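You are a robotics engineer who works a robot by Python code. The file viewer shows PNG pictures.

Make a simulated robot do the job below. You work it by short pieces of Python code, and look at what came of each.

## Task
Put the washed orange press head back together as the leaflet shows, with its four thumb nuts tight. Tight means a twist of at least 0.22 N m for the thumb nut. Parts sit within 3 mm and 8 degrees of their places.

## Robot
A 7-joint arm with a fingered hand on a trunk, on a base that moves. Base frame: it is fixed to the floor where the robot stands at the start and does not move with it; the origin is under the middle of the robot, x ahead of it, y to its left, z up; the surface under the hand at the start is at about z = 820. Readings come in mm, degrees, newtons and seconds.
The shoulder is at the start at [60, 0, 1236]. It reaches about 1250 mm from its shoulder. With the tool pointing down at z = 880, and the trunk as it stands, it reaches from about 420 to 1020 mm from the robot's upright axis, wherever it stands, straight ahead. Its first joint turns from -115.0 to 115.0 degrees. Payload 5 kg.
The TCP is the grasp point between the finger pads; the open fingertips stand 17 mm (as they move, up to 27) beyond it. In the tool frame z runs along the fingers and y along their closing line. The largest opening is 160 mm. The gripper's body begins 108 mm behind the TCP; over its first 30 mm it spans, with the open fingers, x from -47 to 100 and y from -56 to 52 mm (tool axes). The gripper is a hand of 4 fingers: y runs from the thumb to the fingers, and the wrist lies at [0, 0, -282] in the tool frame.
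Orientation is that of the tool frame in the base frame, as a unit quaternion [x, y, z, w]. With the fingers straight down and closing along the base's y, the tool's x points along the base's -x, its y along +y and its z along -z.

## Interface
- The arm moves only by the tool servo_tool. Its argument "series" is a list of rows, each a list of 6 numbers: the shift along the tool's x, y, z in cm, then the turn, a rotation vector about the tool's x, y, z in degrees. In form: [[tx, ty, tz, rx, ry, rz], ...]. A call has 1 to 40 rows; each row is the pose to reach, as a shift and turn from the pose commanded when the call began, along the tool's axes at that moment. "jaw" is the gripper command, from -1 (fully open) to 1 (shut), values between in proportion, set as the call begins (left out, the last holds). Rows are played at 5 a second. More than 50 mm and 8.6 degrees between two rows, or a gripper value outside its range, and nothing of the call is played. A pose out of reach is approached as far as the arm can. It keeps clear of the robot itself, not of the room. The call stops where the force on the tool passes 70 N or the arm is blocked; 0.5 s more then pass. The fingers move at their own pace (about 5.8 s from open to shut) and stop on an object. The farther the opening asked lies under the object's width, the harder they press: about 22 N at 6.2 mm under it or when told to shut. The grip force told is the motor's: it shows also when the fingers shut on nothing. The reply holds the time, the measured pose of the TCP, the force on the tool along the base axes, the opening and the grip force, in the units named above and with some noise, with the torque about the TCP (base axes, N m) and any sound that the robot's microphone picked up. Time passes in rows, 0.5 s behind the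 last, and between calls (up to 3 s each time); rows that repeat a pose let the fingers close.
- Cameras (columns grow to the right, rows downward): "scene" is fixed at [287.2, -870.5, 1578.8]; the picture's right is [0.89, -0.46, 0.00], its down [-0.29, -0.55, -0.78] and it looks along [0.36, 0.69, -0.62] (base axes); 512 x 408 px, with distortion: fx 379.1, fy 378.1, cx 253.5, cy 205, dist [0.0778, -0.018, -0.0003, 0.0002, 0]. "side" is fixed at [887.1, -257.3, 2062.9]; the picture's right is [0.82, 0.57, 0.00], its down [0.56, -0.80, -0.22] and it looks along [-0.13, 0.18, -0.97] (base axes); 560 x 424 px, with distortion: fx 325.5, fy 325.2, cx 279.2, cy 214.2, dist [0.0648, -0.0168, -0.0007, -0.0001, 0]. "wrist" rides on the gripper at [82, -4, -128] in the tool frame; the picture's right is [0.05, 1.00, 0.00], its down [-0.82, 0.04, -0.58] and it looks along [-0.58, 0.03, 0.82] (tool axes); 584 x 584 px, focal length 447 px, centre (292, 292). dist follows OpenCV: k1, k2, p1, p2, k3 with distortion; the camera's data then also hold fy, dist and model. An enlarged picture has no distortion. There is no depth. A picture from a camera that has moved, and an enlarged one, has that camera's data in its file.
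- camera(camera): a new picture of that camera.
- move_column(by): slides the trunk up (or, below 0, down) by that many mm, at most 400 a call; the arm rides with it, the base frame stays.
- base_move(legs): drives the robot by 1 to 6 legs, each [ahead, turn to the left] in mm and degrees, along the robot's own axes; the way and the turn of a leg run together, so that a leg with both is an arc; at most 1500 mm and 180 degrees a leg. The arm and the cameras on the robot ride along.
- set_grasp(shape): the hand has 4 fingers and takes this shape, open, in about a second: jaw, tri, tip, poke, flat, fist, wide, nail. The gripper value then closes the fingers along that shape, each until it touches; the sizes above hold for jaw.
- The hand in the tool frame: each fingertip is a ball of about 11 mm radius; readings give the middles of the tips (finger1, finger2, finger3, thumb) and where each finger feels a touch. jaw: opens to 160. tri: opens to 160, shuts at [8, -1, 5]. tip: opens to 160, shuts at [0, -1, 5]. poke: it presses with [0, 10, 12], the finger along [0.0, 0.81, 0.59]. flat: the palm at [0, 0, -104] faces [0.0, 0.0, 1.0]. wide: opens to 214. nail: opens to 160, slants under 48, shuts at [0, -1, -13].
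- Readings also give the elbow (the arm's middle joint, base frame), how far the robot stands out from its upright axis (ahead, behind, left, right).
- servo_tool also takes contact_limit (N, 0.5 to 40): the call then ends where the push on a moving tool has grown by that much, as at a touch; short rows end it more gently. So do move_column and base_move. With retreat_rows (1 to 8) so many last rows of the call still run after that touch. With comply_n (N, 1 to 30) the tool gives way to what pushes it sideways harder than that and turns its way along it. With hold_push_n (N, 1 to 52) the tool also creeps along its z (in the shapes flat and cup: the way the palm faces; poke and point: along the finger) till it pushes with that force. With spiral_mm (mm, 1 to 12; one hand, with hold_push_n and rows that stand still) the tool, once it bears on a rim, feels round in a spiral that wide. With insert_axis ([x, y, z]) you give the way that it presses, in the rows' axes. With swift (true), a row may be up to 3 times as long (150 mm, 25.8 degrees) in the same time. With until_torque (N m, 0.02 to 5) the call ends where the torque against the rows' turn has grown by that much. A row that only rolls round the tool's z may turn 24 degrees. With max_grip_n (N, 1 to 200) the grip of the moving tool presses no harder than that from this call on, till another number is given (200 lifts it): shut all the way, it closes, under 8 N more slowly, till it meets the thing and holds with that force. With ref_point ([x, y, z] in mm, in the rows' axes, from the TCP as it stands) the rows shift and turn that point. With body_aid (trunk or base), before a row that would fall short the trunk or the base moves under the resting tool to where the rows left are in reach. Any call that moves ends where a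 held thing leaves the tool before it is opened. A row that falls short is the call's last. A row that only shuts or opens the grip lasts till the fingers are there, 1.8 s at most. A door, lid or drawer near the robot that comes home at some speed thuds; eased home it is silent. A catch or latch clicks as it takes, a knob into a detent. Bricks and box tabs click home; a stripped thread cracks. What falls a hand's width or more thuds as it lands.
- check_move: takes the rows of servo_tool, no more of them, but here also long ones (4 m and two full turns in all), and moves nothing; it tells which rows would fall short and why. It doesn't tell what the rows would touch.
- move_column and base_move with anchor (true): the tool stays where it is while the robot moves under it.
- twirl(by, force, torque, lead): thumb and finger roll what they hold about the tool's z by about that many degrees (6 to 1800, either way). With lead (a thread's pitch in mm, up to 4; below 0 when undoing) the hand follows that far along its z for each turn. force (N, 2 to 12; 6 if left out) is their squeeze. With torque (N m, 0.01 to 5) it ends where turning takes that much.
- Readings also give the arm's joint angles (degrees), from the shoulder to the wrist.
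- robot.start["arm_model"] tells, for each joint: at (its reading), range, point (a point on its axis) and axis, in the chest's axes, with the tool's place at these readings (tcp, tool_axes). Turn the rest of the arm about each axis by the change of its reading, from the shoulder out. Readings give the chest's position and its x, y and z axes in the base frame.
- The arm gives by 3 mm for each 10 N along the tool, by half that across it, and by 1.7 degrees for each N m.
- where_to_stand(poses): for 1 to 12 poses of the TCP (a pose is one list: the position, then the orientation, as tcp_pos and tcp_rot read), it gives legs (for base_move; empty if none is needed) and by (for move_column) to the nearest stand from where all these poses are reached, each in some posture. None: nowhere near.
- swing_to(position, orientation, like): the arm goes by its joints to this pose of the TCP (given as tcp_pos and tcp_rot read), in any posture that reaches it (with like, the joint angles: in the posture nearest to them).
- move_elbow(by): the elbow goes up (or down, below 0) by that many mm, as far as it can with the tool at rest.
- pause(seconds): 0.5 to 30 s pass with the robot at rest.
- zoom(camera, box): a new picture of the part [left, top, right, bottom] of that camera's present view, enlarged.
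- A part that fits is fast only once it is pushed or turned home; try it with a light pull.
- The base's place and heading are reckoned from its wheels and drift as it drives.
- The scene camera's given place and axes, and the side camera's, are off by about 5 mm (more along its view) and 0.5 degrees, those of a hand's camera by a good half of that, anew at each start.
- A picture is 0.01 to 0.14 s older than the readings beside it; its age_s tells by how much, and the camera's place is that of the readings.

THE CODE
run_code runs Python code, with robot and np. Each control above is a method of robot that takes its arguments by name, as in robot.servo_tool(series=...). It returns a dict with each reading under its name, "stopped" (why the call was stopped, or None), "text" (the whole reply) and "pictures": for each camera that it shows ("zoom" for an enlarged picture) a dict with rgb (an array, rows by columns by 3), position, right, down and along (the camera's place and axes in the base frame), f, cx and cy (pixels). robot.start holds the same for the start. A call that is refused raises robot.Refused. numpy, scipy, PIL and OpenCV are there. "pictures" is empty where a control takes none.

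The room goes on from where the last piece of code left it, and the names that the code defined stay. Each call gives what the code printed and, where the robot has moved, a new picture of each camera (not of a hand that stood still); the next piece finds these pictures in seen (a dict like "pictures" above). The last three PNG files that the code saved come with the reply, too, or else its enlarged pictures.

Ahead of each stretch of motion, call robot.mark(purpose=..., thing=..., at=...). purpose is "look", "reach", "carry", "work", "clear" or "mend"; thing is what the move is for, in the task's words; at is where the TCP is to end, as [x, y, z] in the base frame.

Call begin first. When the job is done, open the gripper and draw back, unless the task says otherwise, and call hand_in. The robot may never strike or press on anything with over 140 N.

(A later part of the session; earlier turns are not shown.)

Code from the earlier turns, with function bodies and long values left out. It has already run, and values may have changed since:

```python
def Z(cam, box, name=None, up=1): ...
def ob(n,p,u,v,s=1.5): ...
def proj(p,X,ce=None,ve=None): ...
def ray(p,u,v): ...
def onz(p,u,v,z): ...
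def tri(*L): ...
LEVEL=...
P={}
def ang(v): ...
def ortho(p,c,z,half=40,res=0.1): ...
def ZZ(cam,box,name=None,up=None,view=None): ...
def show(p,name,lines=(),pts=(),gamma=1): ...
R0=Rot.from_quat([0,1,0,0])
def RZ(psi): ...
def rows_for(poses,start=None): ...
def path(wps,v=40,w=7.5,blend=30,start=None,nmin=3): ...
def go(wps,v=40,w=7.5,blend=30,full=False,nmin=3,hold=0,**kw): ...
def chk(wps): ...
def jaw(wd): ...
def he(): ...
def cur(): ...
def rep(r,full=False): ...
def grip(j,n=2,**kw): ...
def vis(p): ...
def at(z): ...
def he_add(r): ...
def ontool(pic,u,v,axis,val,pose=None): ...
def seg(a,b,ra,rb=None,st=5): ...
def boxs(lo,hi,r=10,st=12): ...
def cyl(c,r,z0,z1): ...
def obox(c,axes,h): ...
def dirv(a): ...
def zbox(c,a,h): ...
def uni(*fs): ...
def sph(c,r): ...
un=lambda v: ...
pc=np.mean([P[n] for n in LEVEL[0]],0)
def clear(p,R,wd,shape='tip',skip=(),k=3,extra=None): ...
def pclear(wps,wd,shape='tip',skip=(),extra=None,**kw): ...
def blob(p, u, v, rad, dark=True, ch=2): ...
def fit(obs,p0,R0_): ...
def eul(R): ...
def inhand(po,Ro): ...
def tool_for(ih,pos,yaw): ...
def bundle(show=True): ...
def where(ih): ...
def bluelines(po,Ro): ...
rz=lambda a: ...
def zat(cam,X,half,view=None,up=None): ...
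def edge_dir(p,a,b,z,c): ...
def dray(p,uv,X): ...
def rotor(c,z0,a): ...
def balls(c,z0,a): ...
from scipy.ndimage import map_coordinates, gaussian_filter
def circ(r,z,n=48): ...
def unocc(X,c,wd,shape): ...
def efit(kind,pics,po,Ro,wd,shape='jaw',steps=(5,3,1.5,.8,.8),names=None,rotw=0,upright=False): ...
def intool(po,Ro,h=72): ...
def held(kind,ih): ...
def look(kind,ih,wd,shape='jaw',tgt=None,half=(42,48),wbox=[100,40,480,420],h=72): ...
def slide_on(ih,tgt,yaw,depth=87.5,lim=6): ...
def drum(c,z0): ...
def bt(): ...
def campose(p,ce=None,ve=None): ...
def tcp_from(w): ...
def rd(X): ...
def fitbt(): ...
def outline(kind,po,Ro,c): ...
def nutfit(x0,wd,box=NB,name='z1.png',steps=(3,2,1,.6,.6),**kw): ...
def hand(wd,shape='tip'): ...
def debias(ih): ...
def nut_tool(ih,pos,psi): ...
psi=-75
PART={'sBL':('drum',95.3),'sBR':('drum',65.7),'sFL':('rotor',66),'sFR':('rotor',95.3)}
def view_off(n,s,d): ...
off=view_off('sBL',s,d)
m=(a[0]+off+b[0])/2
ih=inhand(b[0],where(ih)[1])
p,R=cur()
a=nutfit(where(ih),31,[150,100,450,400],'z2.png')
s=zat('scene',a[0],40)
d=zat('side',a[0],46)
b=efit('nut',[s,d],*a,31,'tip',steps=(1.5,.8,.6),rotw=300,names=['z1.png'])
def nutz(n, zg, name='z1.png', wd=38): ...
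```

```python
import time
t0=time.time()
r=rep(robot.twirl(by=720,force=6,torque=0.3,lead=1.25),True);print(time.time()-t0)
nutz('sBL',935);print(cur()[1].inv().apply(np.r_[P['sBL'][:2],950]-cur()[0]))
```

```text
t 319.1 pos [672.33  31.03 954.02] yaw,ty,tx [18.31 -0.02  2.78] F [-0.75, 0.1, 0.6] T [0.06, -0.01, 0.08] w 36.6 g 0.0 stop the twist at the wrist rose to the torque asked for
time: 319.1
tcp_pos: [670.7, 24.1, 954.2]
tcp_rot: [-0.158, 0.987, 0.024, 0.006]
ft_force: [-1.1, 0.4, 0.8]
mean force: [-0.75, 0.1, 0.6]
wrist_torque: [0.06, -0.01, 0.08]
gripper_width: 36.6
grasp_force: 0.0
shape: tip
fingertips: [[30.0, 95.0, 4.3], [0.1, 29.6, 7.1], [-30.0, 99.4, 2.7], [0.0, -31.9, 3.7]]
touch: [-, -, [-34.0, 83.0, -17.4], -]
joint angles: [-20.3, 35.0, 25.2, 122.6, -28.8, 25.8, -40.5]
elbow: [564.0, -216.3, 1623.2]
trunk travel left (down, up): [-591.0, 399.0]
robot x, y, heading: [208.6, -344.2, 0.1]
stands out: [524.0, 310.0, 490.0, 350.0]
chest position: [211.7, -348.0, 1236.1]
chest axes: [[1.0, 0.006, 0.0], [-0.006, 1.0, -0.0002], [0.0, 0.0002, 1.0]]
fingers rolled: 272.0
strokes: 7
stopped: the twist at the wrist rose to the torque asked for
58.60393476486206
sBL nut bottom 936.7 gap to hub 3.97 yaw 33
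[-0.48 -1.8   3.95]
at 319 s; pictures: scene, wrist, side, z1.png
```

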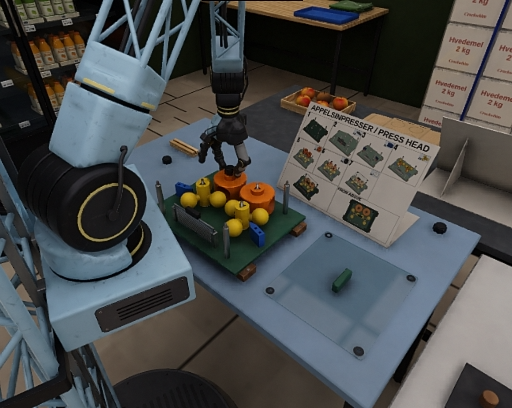

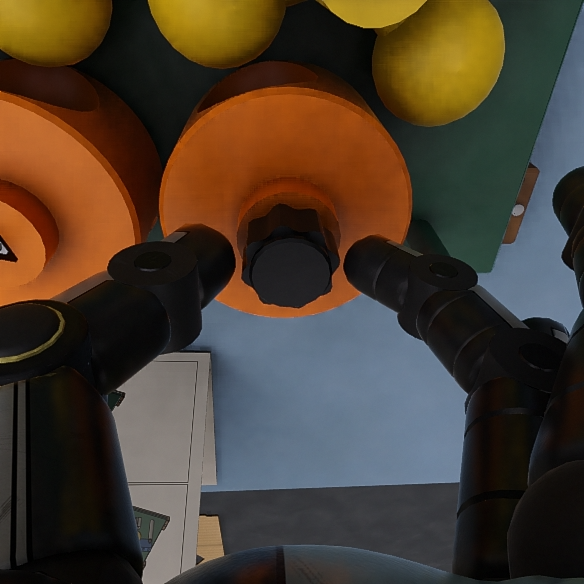

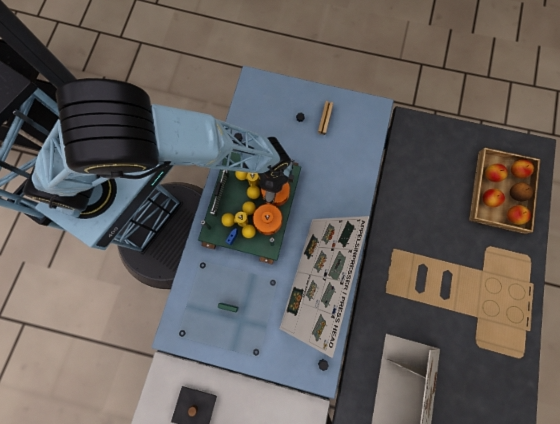

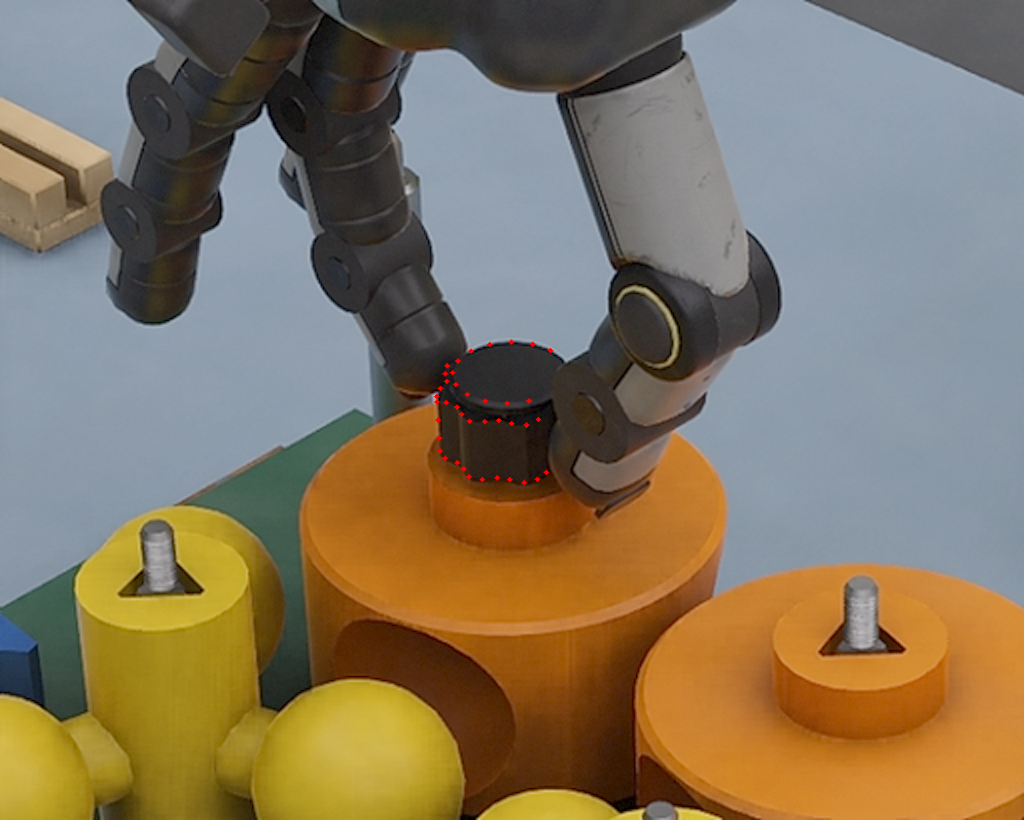

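```python
p,R=cur();print(R.inv().apply(P['postBL']-p))
robot.mark(purpose='mend',thing='thumb nut',at=rd(p+[0,0,60]))
r=go([(p+[0,3,20],R)],v=5,contact_limit=8)
if not r['stopped']:
    r=go([(p+[0,0,62],R)],v=15)
    r=rep(robot.set_grasp(shape='jaw'),True)
print([(psi,*clear(np.r_[P['sBL'][:2],949],RZ(psi),42,'jaw',k=1,skip=('sBL','drumL'))[0][:2]) for psi in range(-240,130,15)])
s=zat('scene',P['postBL']-[0,0,30],40);show(s,'z1.png',pts=[P['postBL'],P['sFL'],P['sBR']],gamma=.7)
d=zat('side',pc-[0,0,80],75);show(d,'z2.png',pts=[P[n] for n in LEVEL[0]+LEVEL[1]],gamma=.7)
```

```text
[-35.05  79.8  -17.82]
t 321.1 pos [671.07  33.19 975.45] yaw,ty,tx [18.26 -0.06  2.75] F [0.1, -0.4, -0.8] T [0.0, 0.01, 0.03] w 37.9 g 0.0 stop None
t 322.7 pos [ 674.12   30.24 1014.87] yaw,ty,tx [18.27 -0.04  2.67] F [0.1, 0.1, -0.5] T [0.0, 0.0, -0.01] w 37.9 g 0.1 stop None
t 323.6 pos [ 674.04   30.39 1014.51] yaw,ty,tx [18.28 -0.    2.65] F [0.2, -0.7, -0.3] T [0.0, 0.02, 0.0] w 160.0 g 0.1 stop None
time: 323.6
tcp_pos: [674.5, 24.3, 1014.7]
tcp_rot: [-0.157, 0.987, 0.023, 0.004]
ft_force: [0.2, -0.7, -0.3]
wrist_torque: [0.0, 0.02, 0.0]
gripper_width: 160.0
grasp_force: 0.1
shape: jaw
fingertips: [[30.1, 91.6, 6.0], [0.5, 89.7, 7.0], [-29.7, 93.2, 5.2], [0.0, -90.1, 4.5]]
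joint angles: [-16.0, 29.6, 30.5, 121.9, -24.0, 32.4, -44.5]
elbow: [535.4, -251.4, 1653.5]
trunk travel left (down, up): [-591.0, 399.0]
robot x, y, heading: [208.6, -344.2, 0.1]
stands out: [528.0, 310.0, 484.0, 350.0]
chest position: [211.8, -348.1, 1236.1]
chest axes: [[1.0, 0.006, -0.0001], [-0.006, 1.0, -0.0002], [0.0001, 0.0002, 1.0]]
[(-240, 23.2, 'rotL'), (-225, 21.1, 'rotL'), (-210, 18.6, 'drumR'), (-195, 17.6, 'postBL'), (-180, 16.6, 'postBL'), (-165, 22.3, 'postBL'), (-150, 26.1, 'drumR'), (-135, 20.8, 'drumR'), (-120, 18.5, 'drumR'), (-105, 19.0, 'drumR'), (-90, 22.5, 'drumR'), (-75, 28.9, 'drumR'), (-60, 19.8, 'postBL'), (-45, 9.6, 'postBL'), (-30, 8.7, 'postBL'), (-15, 17.1, 'postBL'), (0, 15.9, 'postBL'), (15, 10.3, 'postBL'), (30, 8.2, 'postBL'), (45, 16.3, 'postBL'), (60, 21.2, 'rotL'), (75, 24.2, 'rotL'), (90, 29.2, 'rotL'), (105, 29.6, 'rotL'), (120, 23.2, 'rotL')]
at 324 s; pictures: scene, wrist, side, z1.png, z2.png
```

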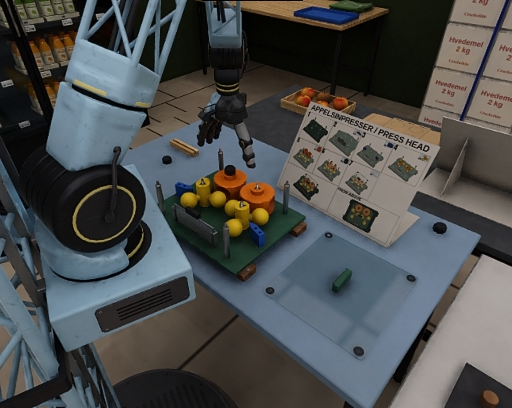

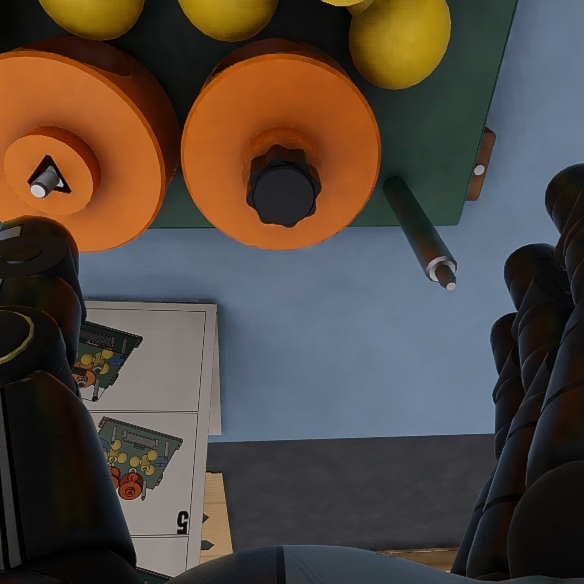

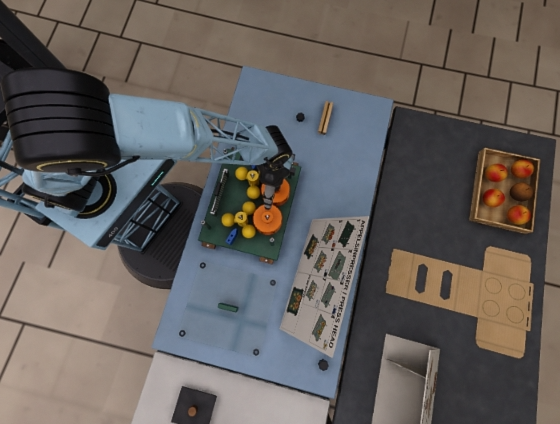

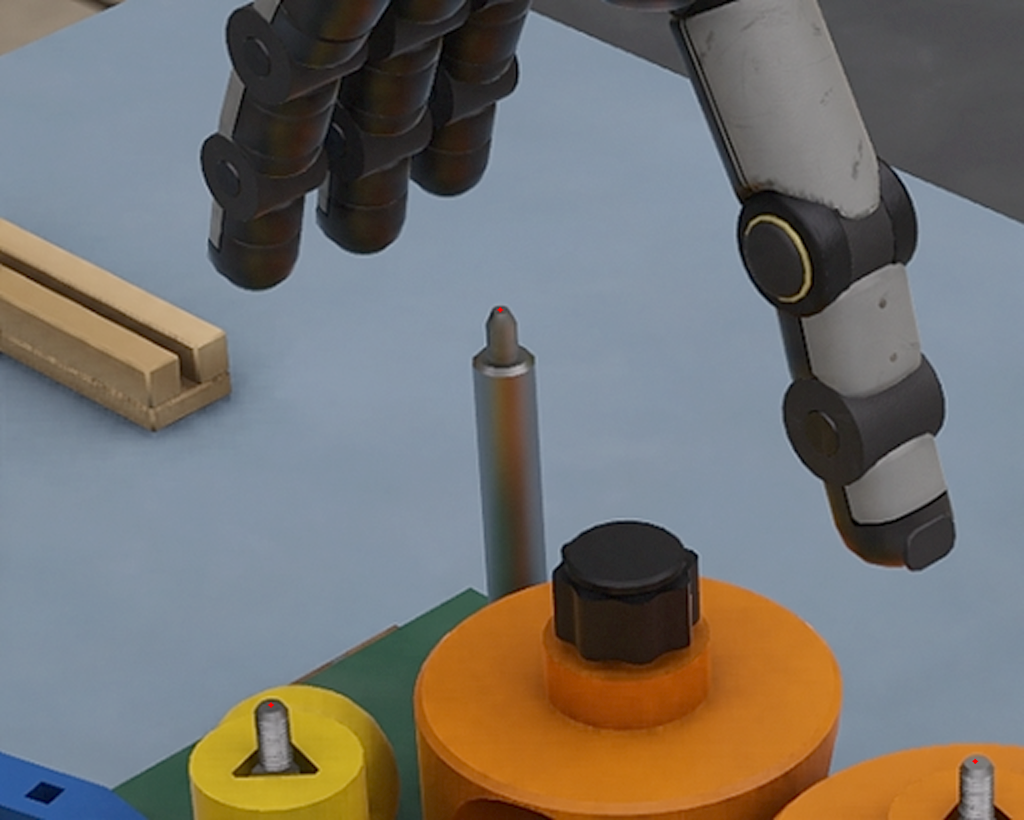

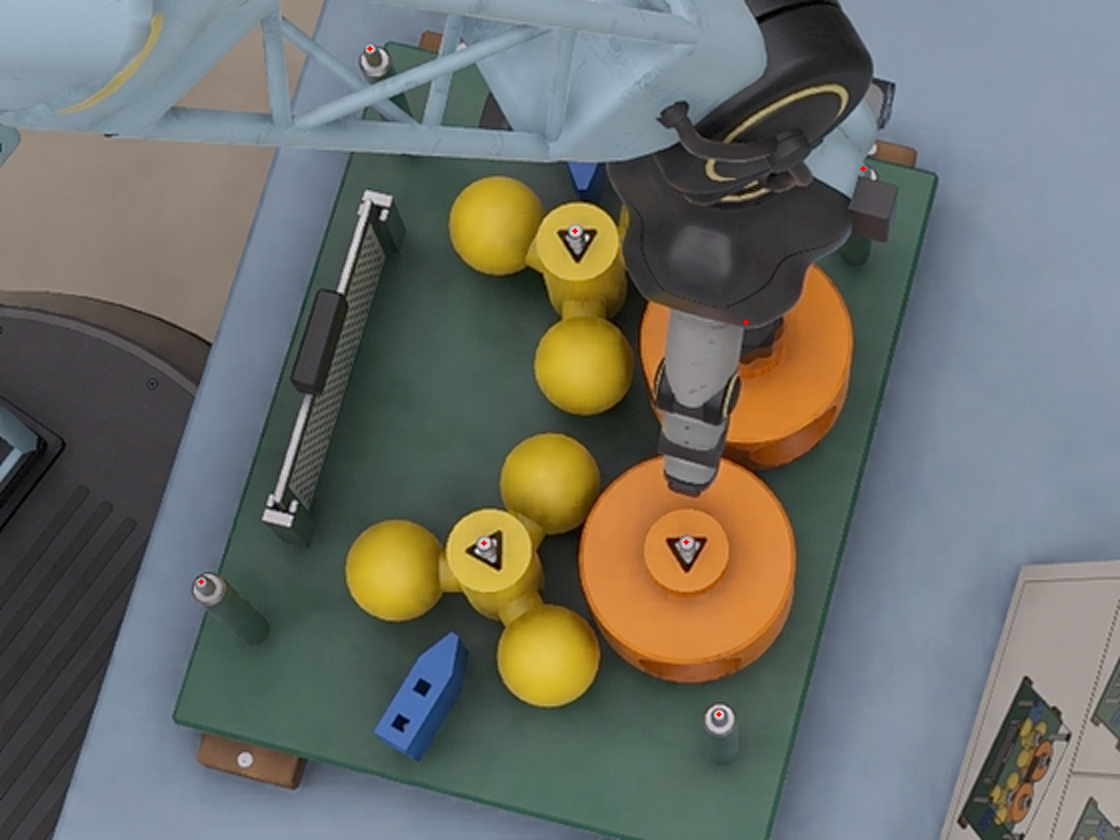

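```python
GJ=np.array([0,1.0,0])
def stud_in_tool(n,zb,yaw=None,name=None,wd=42):
    # nut pose from the wrist picture, started from its known place
    w=ZZ('wrist',[170,110,420,360],view=50,up=1.75);im=gaussian_filter(np.sqrt(w['rgb'].astype(float)),(2,2,0));gy,gx=np.gradient(im,axis=(0,1));g=np.sqrt((gx**2+gy**2).sum(2));c=campose(w)[0];best=None
    c0=np.r_[P[n][:2],zb]
    for yw in range(0,45,5):
        X,T,ok=outline('nut',c0,rz(yw),c);X=X[ok&unocc(X,c,wd,'jaw')]
        for dx in np.arange(-3,3.1,.6):
            for dy in np.arange(-3,3.1,.6):
                uv=proj(w,X+[dx,dy,0])/w['up']-.5;v=np.sqrt(map_coordinates(g,[uv[:,1],uv[:,0]],order=1)).mean()
                if best is None or v>best[0]: best=(v,c0+[dx,dy,0],yw)
    a=efit('nut',[w],best[1],rz(best[2]),wd,'jaw',steps=(1.2,.6,.6),upright=True)
    if name:
        X,T,ok=outline('nut',*a,c);show(w,name,pts=X[ok&unocc(X,c,wd,'jaw')],gamma=.55)
    return a
a=stud_in_tool('sBL',936.7,name='z1.png',wd=160);print(a[0]-P['sBL'])
yw=eul(a[1])[0];psi0=25+((yw+22.5-90-25+22.5)%45-22.5);print(psi0)
Rg=RZ(psi0);pg=np.r_[a[0][:2],936.7+16.5]-Rg.apply(GJ)
robot.mark(purpose='work',thing='thumb nut',at=rd(pg))
r=go([(pg+[0,0,42],Rg)],nmin=20,jaw=jaw(44))
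r=go([(pg,Rg)],v=8)
a=stud_in_tool('sBL',936.7,name='z1.png');e=cur()[1].inv().apply(a[0]-cur()[0]);print(e)
def roll_rows(deg,step,dz=0,dxy=(0,0)):
    n=int(np.ceil(abs(deg)/step+2));vel=np.minimum(1,np.minimum(np.arange(n)+.7,n-np.arange(n)-.5)/2.2);u=np.cumsum(vel)/vel.sum()
    return [[float(dxy[0]*t/10),float(dxy[1]*t/10),float(dz*t/10),0,0,float(deg*t)] for t in u]
if abs(e[0])<2 and abs(e[1]-1)<2.5:
    r=grip(jaw(26),1,max_grip_n=7)
    r=rep(robot.servo_tool(series=roll_rows(180,16,0.62),ref_point=[float(e[0]),float(e[1]),0],until_torque=0.15),True)
    a=stud_in_tool('sBL',936.1,name='z2.png',wd=30);print(cur()[1].inv().apply(a[0]-cur()[0]))
```

```text
efit n [192] med mm 0.06 pos [673.19  29.13 935.33] eul [31.96  0.09 -0.03]
[ -0.15  -0.54 -12.65]
9.464811449674379
t 327.8 pos [672.14  27.35 996.93] yaw,ty,tx [ 9.71 -0.16  0.44] F [-0.1, 0.8, 0.0] T [-0.02, 0.02, 0.0] w 44.5 g 0.0 stop None
t 329.8 pos [675.5   28.58 951.12] yaw,ty,tx [ 9.27  0.32 -0.05] F [1.3, -0.7, -1.2] T [0.02, 0.01, 0.0] w 44.5 g 0.0 stop None
efit n [185] med mm 0.1 pos [673.07  29.37 935.65] eul [31.92  0.1  -0.02]
[ 2.19  1.17 15.48]
at 330 s; pictures: scene, wrist, side, z1.png
```

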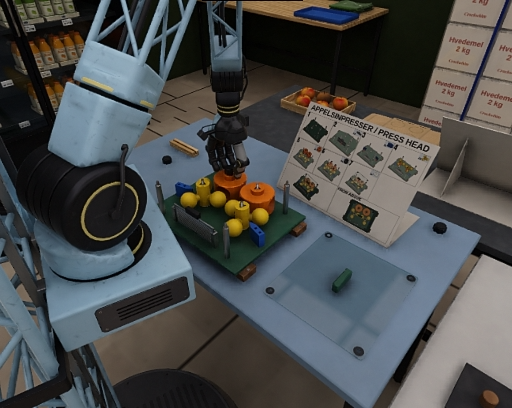

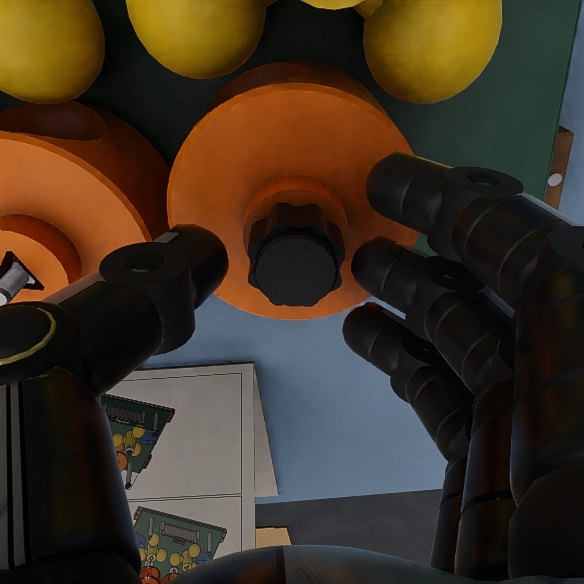

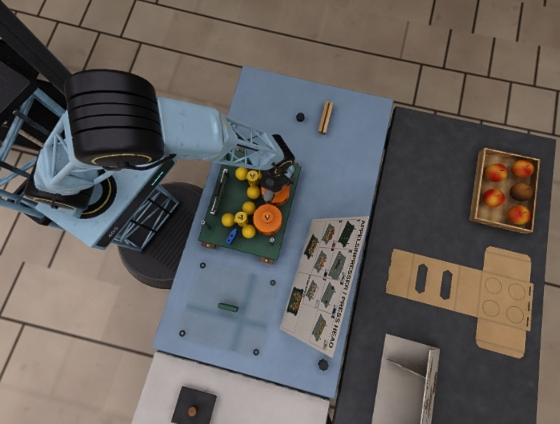

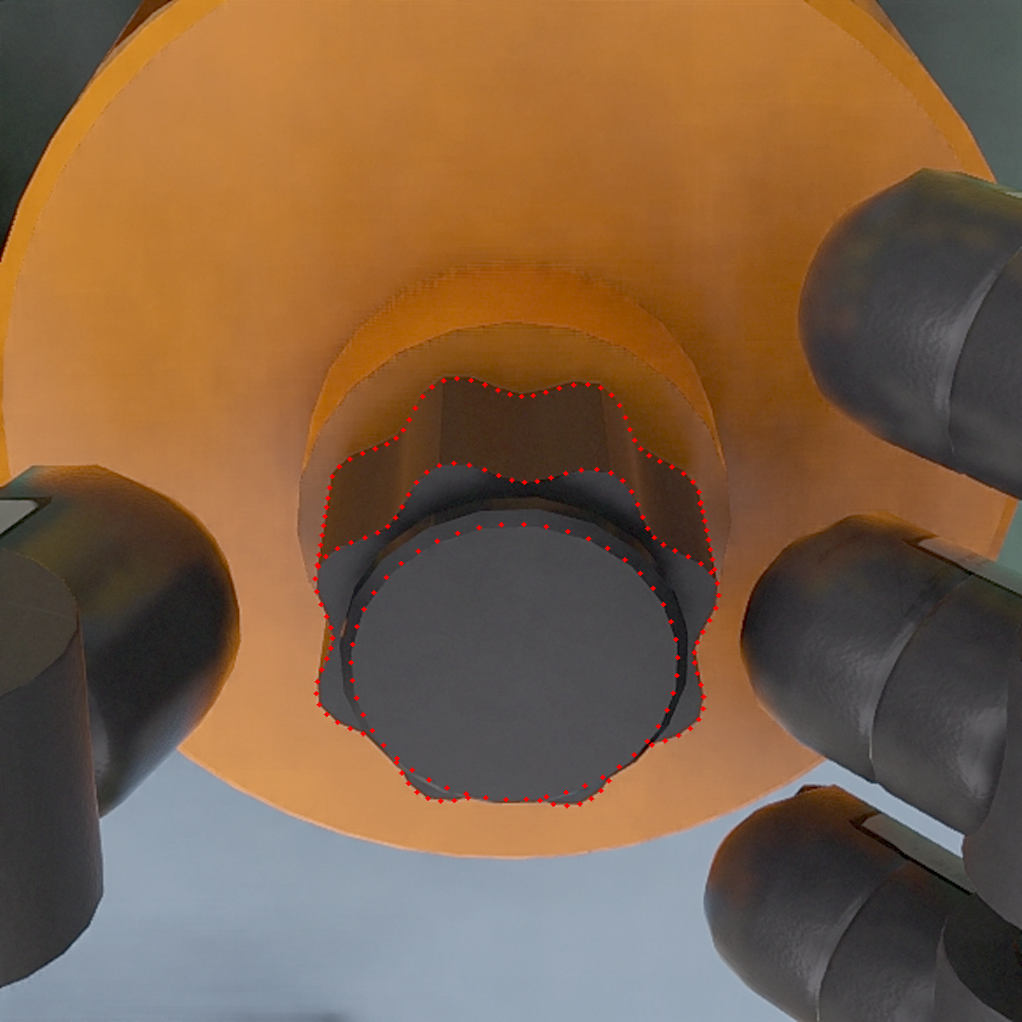

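```python
r=rep(robot.servo_tool(series=[[0.17,0,-0.05,0,0,0]]*3,jaw=jaw(26),max_grip_n=7))
a=stud_in_tool('sBL',936.1,wd=30);e=cur()[1].inv().apply(a[0]-cur()[0]);print(e)
r=rep(robot.servo_tool(series=roll_rows(180,16,0.62),ref_point=[0,1,0],until_torque=0.15),True)
a=stud_in_tool('sBL',935.5,name='z2.png',wd=30);print(cur()[1].inv().apply(a[0]-cur()[0]))
nutz('sBL',936,wd=32);
```

```text
t 330.9 pos [673.8   28.74 951.32] yaw,ty,tx [ 9.25  0.31 -0.06] F [0.03, 0.83, 0.23] T [0.03, -0.01, -0.01] w 31.4 g 6.7 stop None
   touch [None, [-0.1, 16.9, 6.2], None, [0.8, -15.1, 4.2]]
efit n [164] med mm 0.11 pos [673.38  29.43 936.1 ] eul [31.85  0.09 -0.01]
[ 0.22  0.75 15.22]
t 334.1 pos [673.34  29.11 950.11] yaw,ty,tx [-170.99   -0.01   -0.14] F [0.8, 1.2, 2.1] T [-0.03, 0.0, 0.04] w 27.2 g 5.2 stop None
time: 334.1
tcp_pos: [674.0, 25.2, 951.3]
tcp_rot: [0.997, 0.077, -0.001, 0.001]
ft_force: [0.8, 1.2, 2.1]
wrist_torque: [-0.03, 0.0, 0.04]
gripper_width: 27.2
grasp_force: 5.2
shape: jaw
fingertips: [[29.9, 22.2, 5.7], [-0.3, 26.3, 7.5], [-30.5, 21.2, 4.6], [0.1, -26.0, 3.9]]
touch: [-, [-0.3, 16.9, 7.3], -, [-0.3, -14.8, 3.4]]
joint angles: [-61.2, 35.4, -22.4, 121.1, 27.5, 28.5, 99.6]
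elbow: [437.7, -73.7, 1617.5]
joints allow a turn about the tool's z of: [110.0, -350.0]
trunk travel left (down, up): [-591.0, 399.0]
robot x, y, heading: [208.6, -344.2, 0.1]
stands out: [570.0, 310.0, 452.0, 350.0]
chest position: [211.8, -347.9, 1236.1]
chest axes: [[1.0, 0.0059, -0.0001], [-0.0059, 1.0, -0.0004], [0.0001, 0.0004, 1.0]]
efit n [158] med mm 0.12 pos [674.18  28.63 934.64] eul [33.69 -0.1   0.02]
[ 0.76  0.57 15.48]
sBL nut bottom 929.3 gap to hub -3.43 yaw 9
at 334 s; pictures: scene, wrist, side, z2.png, z1.png
```

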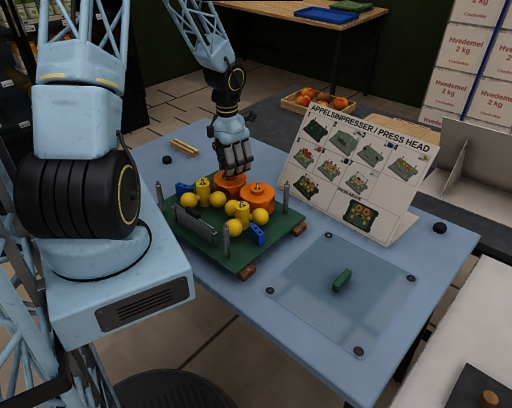

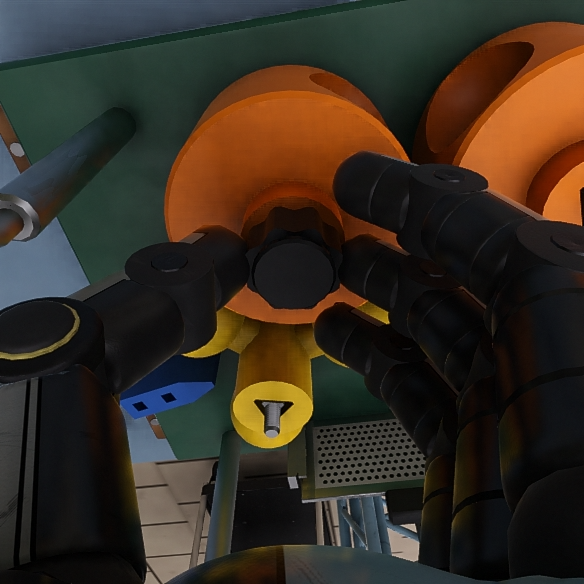

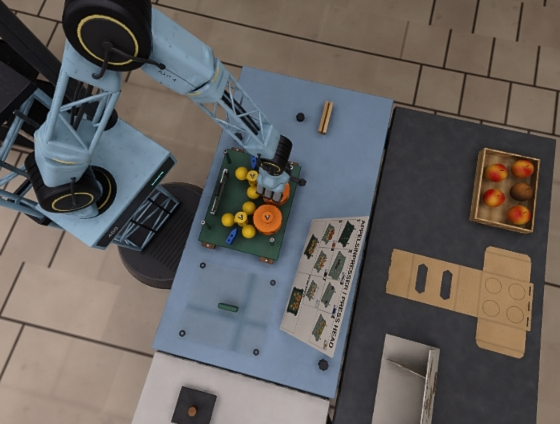

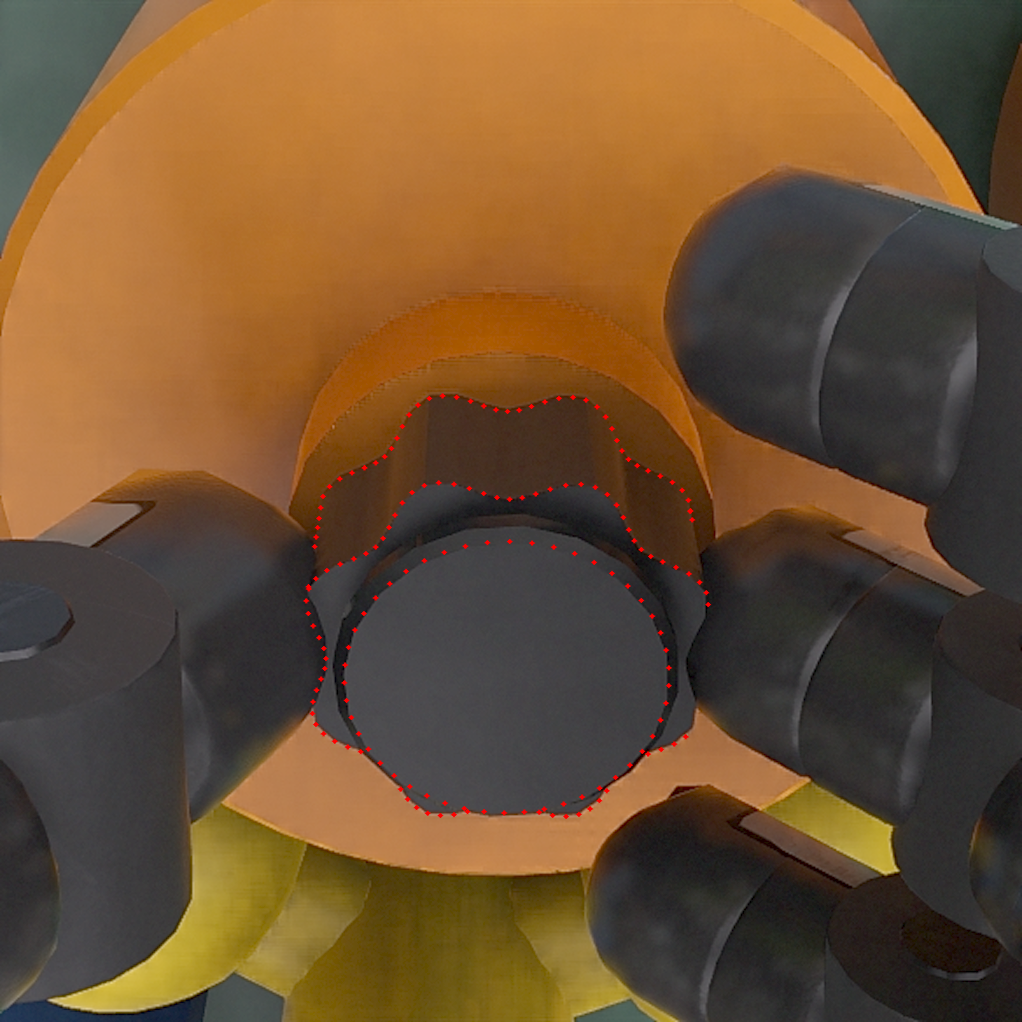

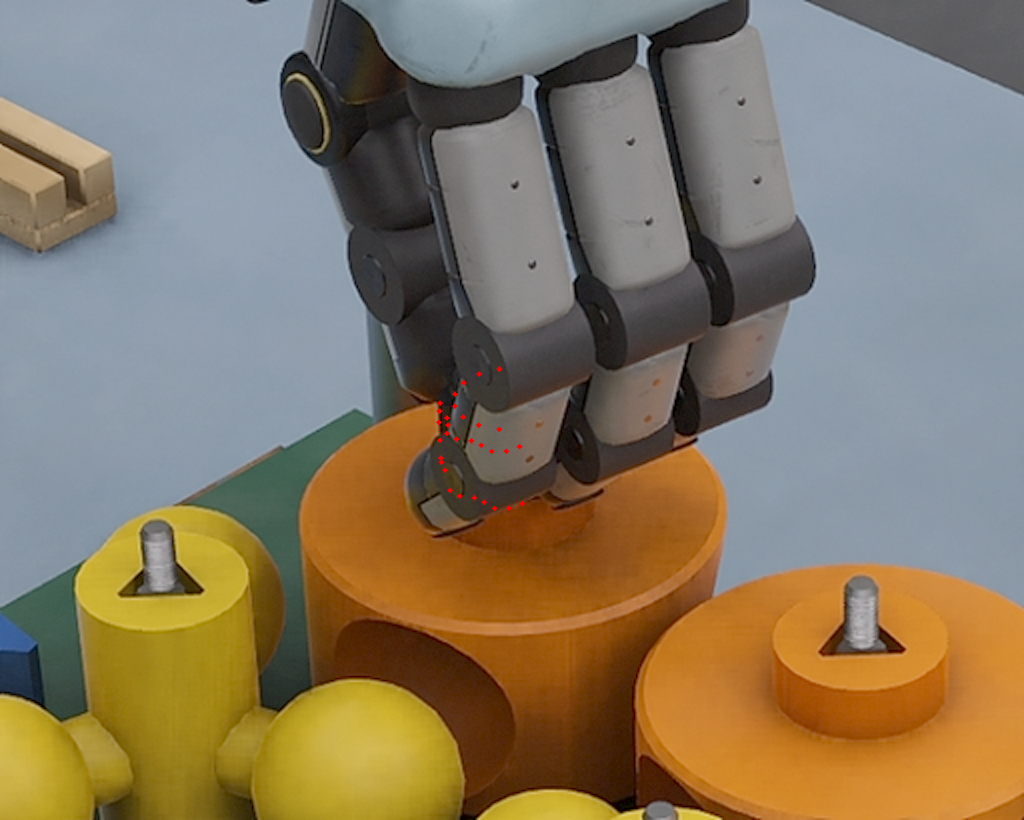

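```python
import io,contextlib
def quiet(f,*a,**k):
    with contextlib.redirect_stdout(io.StringIO()): return f(*a,**k)
def wrap45(x): return (x+22.5)%45-22.5
def psi_now(): return eul(cur()[1]*R0.inv())[0]
def nut_e(n,zb,wd,name=None):
    a=quiet(stud_in_tool,n,zb,wd=wd,name=name);p,R=cur();return R.inv().apply(a[0]-p),wrap45(eul(a[1])[0]+22.5-90-psi_now()),a[0][2]
def stroke(n,zb,deg,back=None):
    if back:
        quiet(grip,jaw(42),1,max_grip_n=20)
        p,R=cur();zt_=max(zb+16.5,950.8)
        r=rep(robot.servo_tool(series=roll_rows(-back,21,(p[2]-zt_)*.7),ref_point=[0,1,0]))
        if r['stopped'] or 'touch' in r: return r,zb,'back'
        e,rel,z_=nut_e(n,zb,42);print(' open e',e,round(rel,1),round(z_,1))
        if np.abs(e[:2]-[0,1]).max()>3.5: return r,zb,'off'
        c=np.where(np.abs(e[:2]-[0,.8])>.6,(e[:2]-[0,.8])*.08,0)
        r=rep(robot.servo_tool(series=[[float(c[0]),float(c[1]),0,0,0,0]]*(3 if c.any() else 1),jaw=jaw(25),max_grip_n=7))
    e,rel0,z_=nut_e(n,zb,30)
    dz=1.25*deg/360 if cur()[0][2]>951.2 else 0
    r=rep(robot.servo_tool(series=roll_rows(deg,16,dz),ref_point=[0,1,0],until_torque=0.15))
    zb-=1.25*deg/360;e,rel,z_=nut_e(n,max(zb,932.3),30,'z1.png');print(' end e',e,'slip',round(wrap45(rel-rel0),1),'z',round(z_,1))
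    if r['stopped'] or abs(wrap45(rel-rel0))>9 or r['wrist_torque'][2]>0.13: return r,zb,'seated?'
    return r,zb,None
zb=935.4
for k in range(6):
    r,zb,why=stroke('sBL',zb,225,225)
    if why: print(why);break
```

```text
t 338.6 pos [673.95  28.44 952.28] yaw,ty,tx [54.44  0.07 -0.21] F [-0.4, -0.5, -0.9] T [-0.05, 0.0, 0.01] w 42.3 g 0.1 stop None
 open e [ 0.03  1.09 16.09] 1.6 936.2
t 339.9 pos [674.35  27.94 952.17] yaw,ty,tx [54.2   0.12 -0.19] F [-0.04, -0.15, 0.09] T [0.01, -0.02, 0.02] w 29.2 g 7.2 stop None
   touch [None, [-0.8, 17.5, 5.4], None, [-0.5, -14.4, 2.8]]
t 343.8 pos [672.    30.04 952.  ] yaw,ty,tx [-170.97    0.23   -0.29] F [2.4, 2.2, -0.7] T [0.08, 0.02, 0.04] w 25.5 g 1.7 stop None
   touch [None, [-1.5, 17.4, 6.8], None, [1.6, -16.5, 4.0]]
 end e [ 0.77  0.64 17.26] slip 4.1 z 934.7
t 348.3 pos [672.09  31.15 950.75] yaw,ty,tx [54.3   0.03 -0.27] F [0.4, 0.6, -0.9] T [0.0, 0.02, 0.0] w 40.9 g 0.1 stop None
 open e [-0.11  0.1  16.25] 5.5 934.5
t 349.8 pos [674.45  29.02 950.79] yaw,ty,tx [54.24  0.04 -0.31] F [0.65, -0.64, 0.34] T [0.0, 0.05, 0.0] w 29.0 g 7.0 stop None
   touch [None, [-1.6, 18.2, 6.3], None, [0.4, -15.2, 3.4]]
t 353.7 pos [673.95  30.38 950.53] yaw,ty,tx [-170.99    0.26   -0.21] F [-0.3, 2.8, -0.5] T [0.04, 0.01, 0.02] w 26.9 g 7.5 stop None
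   touch [None, [-0.6, 17.4, 6.0], None, [0.3, -16.3, 3.9]]
 end e [ 0.31  0.17 16.67] slip 1.2 z 933.9
t 358.0 pos [674.66  27.51 951.83] yaw,ty,tx [54.38 -0.12 -0.37] F [-0.3, 0.4, 0.3] T [0.04, 0.02, -0.01] w 42.1 g 0.1 stop None
 open e [-1.39  1.36 16.86] 6.4 935.0
t 359.1 pos [673.74  29.33 949.96] yaw,ty,tx [54.13  0.11 -0.37] F [-0.5, 0.33, -0.02] T [0.05, 0.04, 0.03] w 30.2 g 7.7 stop None
   touch [None, [-0.7, 18.0, 7.3], None, [1.3, -15.6, 2.9]]
t 363.3 pos [672.12  31.03 950.18] yaw,ty,tx [-170.13    0.29   -0.23] F [-1.3, -0.9, 1.5] T [-0.02, 0.01, 0.16] w 26.9 g 6.8 stop stopped in row 17: the torque grew by the amount asked; the commanded pose is now the measured one
   touch [None, [-1.5, 18.4, 7.2], None, [1.8, -15.4, 4.6]]
   stopped in row 17 the torque grew by the amount asked; the commanded pose is now the measured one
 end e [ 0.05  1.31 16.8 ] slip 6.1 z 933.4
seated?
at 363 s; pictures: scene, wrist, side, z1.png
```

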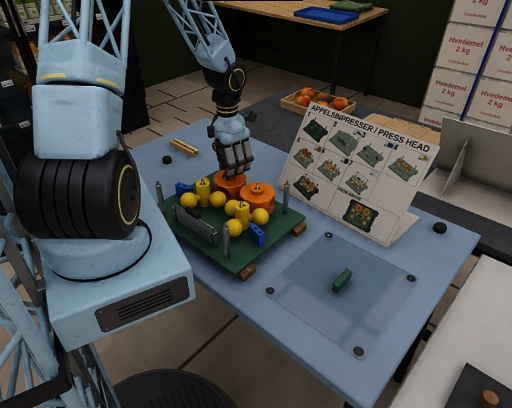

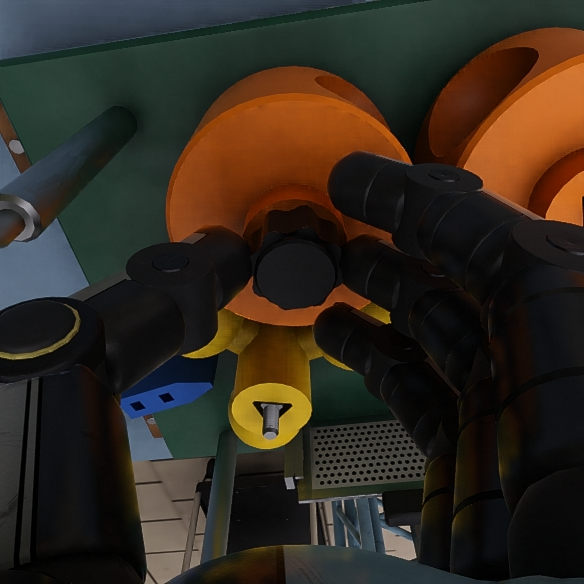

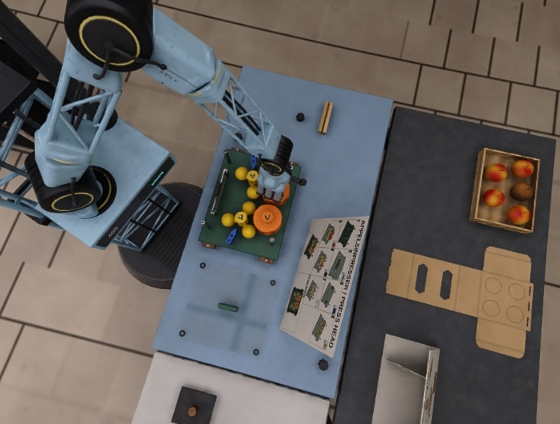

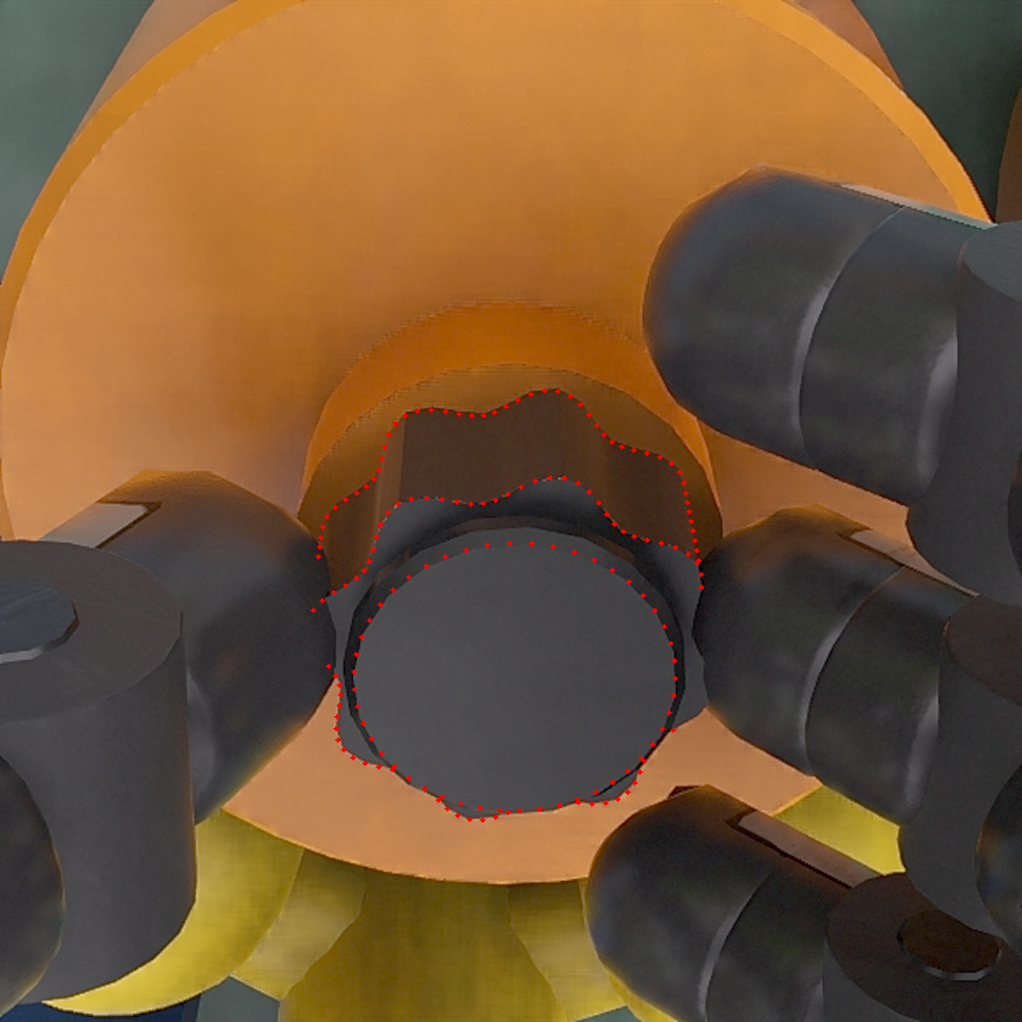

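```python
print(cur(), psi_now())
print({k:np.round(v,1) for k,v in P.items()})
```

```text
(array([672.12,  31.03, 950.18]), Rotation.from_matrix(array([[ 0.99,  0.17, -0.01],
                            [ 0.17, -0.99, -0.  ],
                            [-0.01,  0.  , -1.  ]]))) -170.12724852499403
{'b1i': array([803.5,  68.7, 865. ]), 'b1o': array([786.1,  59. , 865. ]), 'b2i': array([916.1, 100.5, 865. ]), 'b2o': array([896.7,  95.4, 864.9]), 'cBL': array([ 856.3, -249.4,  825.1]), 'cBR': array([ 944.7, -476.7,  825. ]), 'cFL': array([ 604.8, -346.9,  825.1]), 'cFR': array([ 693. , -574.7,  825. ]), 'drum1': array([793.1, 436.4, 893. ]), 'drum2': array([1060.7, -430.5,  892.9]), 'n1': array([564. , 364.4, 841.1]), 'n2': array([635.7, 241.5, 841.1]), 'n3': array([406.7, 144.6, 841.1]), 'n4': array([1159.2, -375.5,  841.1]), 'pLi': array([539.4,  76.3, 883.1]), 'pLo': array([527.9,  92.9, 883.1]), 'pRi': array([ 641.9, -198.3,  883.1]), 'pRo': array([ 643.9, -218.3,  883.1]), 'postBL': array([680.5, 116.8, 976. ]), 'postBR': array([ 775. , -136.2,  976. ]), 'postFL': array([451.5,  31.5, 976. ]), 'postFR': array([ 546.2, -221.5,  976. ]), 'rot1': array([482.1, 234.6, 893. ]), 'rot2': array([846.6, 236. , 892.9]), 'sBL': array([673.3,  29.7, 948. ]), 'sBR': array([712.5, -75. , 948. ]), 'sFL': array([578.9,  20. , 948.1]), 'sFR': array([ 634.8, -129.9,  948.1]), 'scBL': array([652.1, 173.5, 846. ]), 'scBR': array([ 790.4, -197.8,  846. ]), 'scFR': array([ 579.5, -276.4,  846. ]), 'svL': array([622.7, 495.2, 892.7]), 'svR': array([678.3, 346.2, 892.7]), 't1': array([ 535.3, -167.4,  988.4]), 'b1i_': array([854.7, 102.4, 864.5]), 't2': array([540.9,  76. , 936.5]), 't3': array([531.1, 105.5, 936.5]), 't4': array([ 642.6, -220.1,  944.4]), 't5': array([ 652.9, -231. ,  901.2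])}
at 363 s; pictures: none, as the robot has not moved
```

```python
robot.mark(purpose='work',thing='thumb nut on the left drum: tighten',at=[float(v) for v in rd(cur()[0])])
rows=[[0]*6]*2+roll_rows(60,2.5)
r=rep(robot.servo_tool(series=rows,ref_point=[0,1,0],jaw=jaw(18),max_grip_n=20,until_torque=0.18),True)
```

```text
t 366.1 pos [673.56  33.16 950.02] yaw,ty,tx [176.48   0.23  -0.38] F [-0.1, 0.3, 0.5] T [-0.07, -0.02, 0.23] w 21.9 g 16.6 stop stopped in row 10: the torque grew by the amount asked; the commanded pose is now the measured one
time: 366.1
tcp_pos: [673.7, 28.9, 949.9]
tcp_rot: [0.999, -0.033, -0.002, 0.004]
ft_force: [-0.1, 0.3, 0.5]
wrist_torque: [-0.07, -0.02, 0.23]
gripper_width: 21.9
grasp_force: 16.6
shape: jaw
fingertips: [[30.6, 13.6, 3.6], [-0.1, 27.7, 7.0], [-29.8, 15.3, 4.2], [-0.1, -22.7, 3.8]]
touch: [-, [-2.4, 20.3, 7.7], -, [2.7, -13.2, 4.3]]
joint angles: [-64.1, 36.5, -25.8, 120.5, 31.0, 29.9, 109.4]
elbow: [430.5, -62.3, 1614.5]
joints allow a turn about the tool's z of: [90.0, -360.0]
trunk travel left (down, up): [-591.0, 399.0]
robot x, y, heading: [208.6, -344.3, 0.1]
stands out: [573.0, 310.0, 453.0, 350.0]
chest position: [211.7, -347.9, 1236.1]
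chest axes: [[1.0, 0.0058, 0.0], [-0.0058, 1.0, -0.0004], [0.0, 0.0004, 1.0]]
stopped in row 10: the torque grew by the amount asked; the commanded pose is now the measured one
at 366 s; pictures: scene, wrist, side
```

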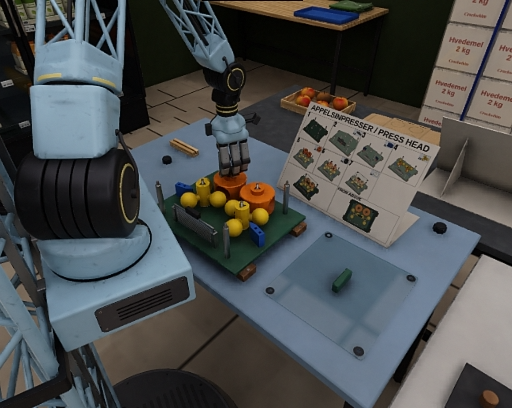

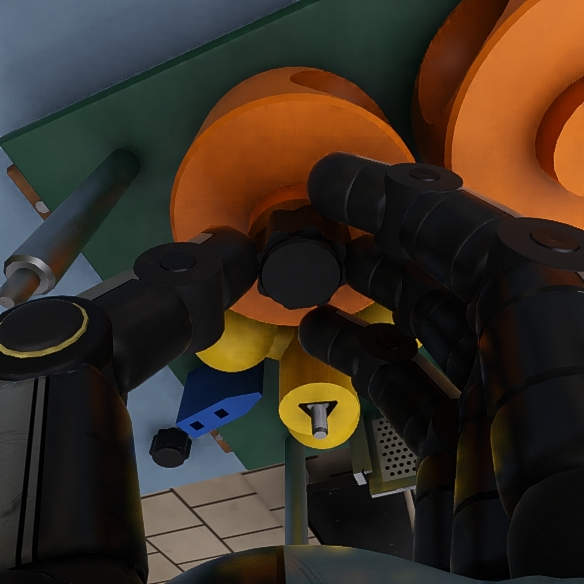

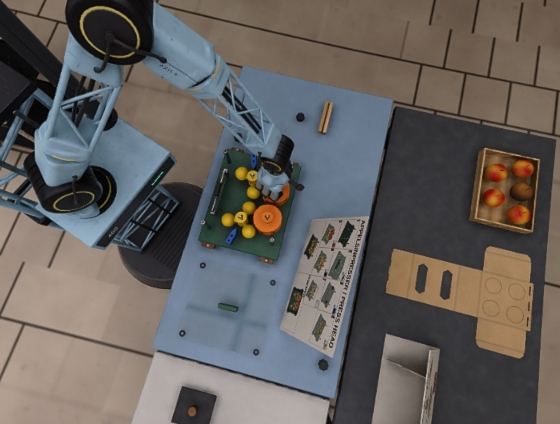

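```python
e0,rel0,_=nut_e('sBL',932.8,26);print(e0,rel0,psi_now())
r=rep(robot.servo_tool(series=roll_rows(24,2),ref_point=[0,2.5,0],until_torque=0.14),True)
e1,rel1,_=nut_e('sBL',932.8,26,'z1.png');print(e1,rel1,psi_now())
```

```text
[ 0.23  3.01 16.87] 12.924906895746744 176.47671950628944
t 367.3 pos [672.96  32.42 949.7 ] yaw,ty,tx [173.46   0.04  -0.64] F [0.2, 1.4, 0.2] T [-0.09, -0.02, 0.32] w 21.6 g 18.0 stop stopped in row 4: the torque grew by the amount asked; the commanded pose is now the measured one
time: 367.3
tcp_pos: [673.8, 29.2, 949.9]
tcp_rot: [0.998, -0.06, 0.0, 0.006]
ft_force: [0.2, 1.4, 0.2]
wrist_torque: [-0.09, -0.02, 0.32]
gripper_width: 21.6
grasp_force: 18.0
shape: jaw
fingertips: [[29.8, 13.2, 3.5], [-0.1, 27.7, 7.0], [-30.2, 14.1, 4.1], [-0.1, -22.7, 3.8]]
touch: [-, [-1.8, 21.1, 7.3], -, [1.9, -13.5, 4.8]]
joint angles: [-65.1, 36.8, -26.9, 120.4, 31.5, 30.2, 112.1]
elbow: [426.8, -56.2, 1611.7]
joints allow a turn about the tool's z of: [90.0, -360.0]
trunk travel left (down, up): [-591.0, 399.0]
robot x, y, heading: [208.6, -344.3, 0.1]
stands out: [573.0, 310.0, 453.0, 350.0]
chest position: [211.8, -347.9, 1236.1]
chest axes: [[1.0, 0.006, -0.0001], [-0.006, 1.0, -0.0004], [0.0001, 0.0004, 1.0]]
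stopped in row 4: the torque grew by the amount asked; the commanded pose is now the measured one
[ 0.15  3.22 17.01] 13.548422044836343 173.45720284774575
at 367 s; pictures: scene, wrist, side, z1.png
```

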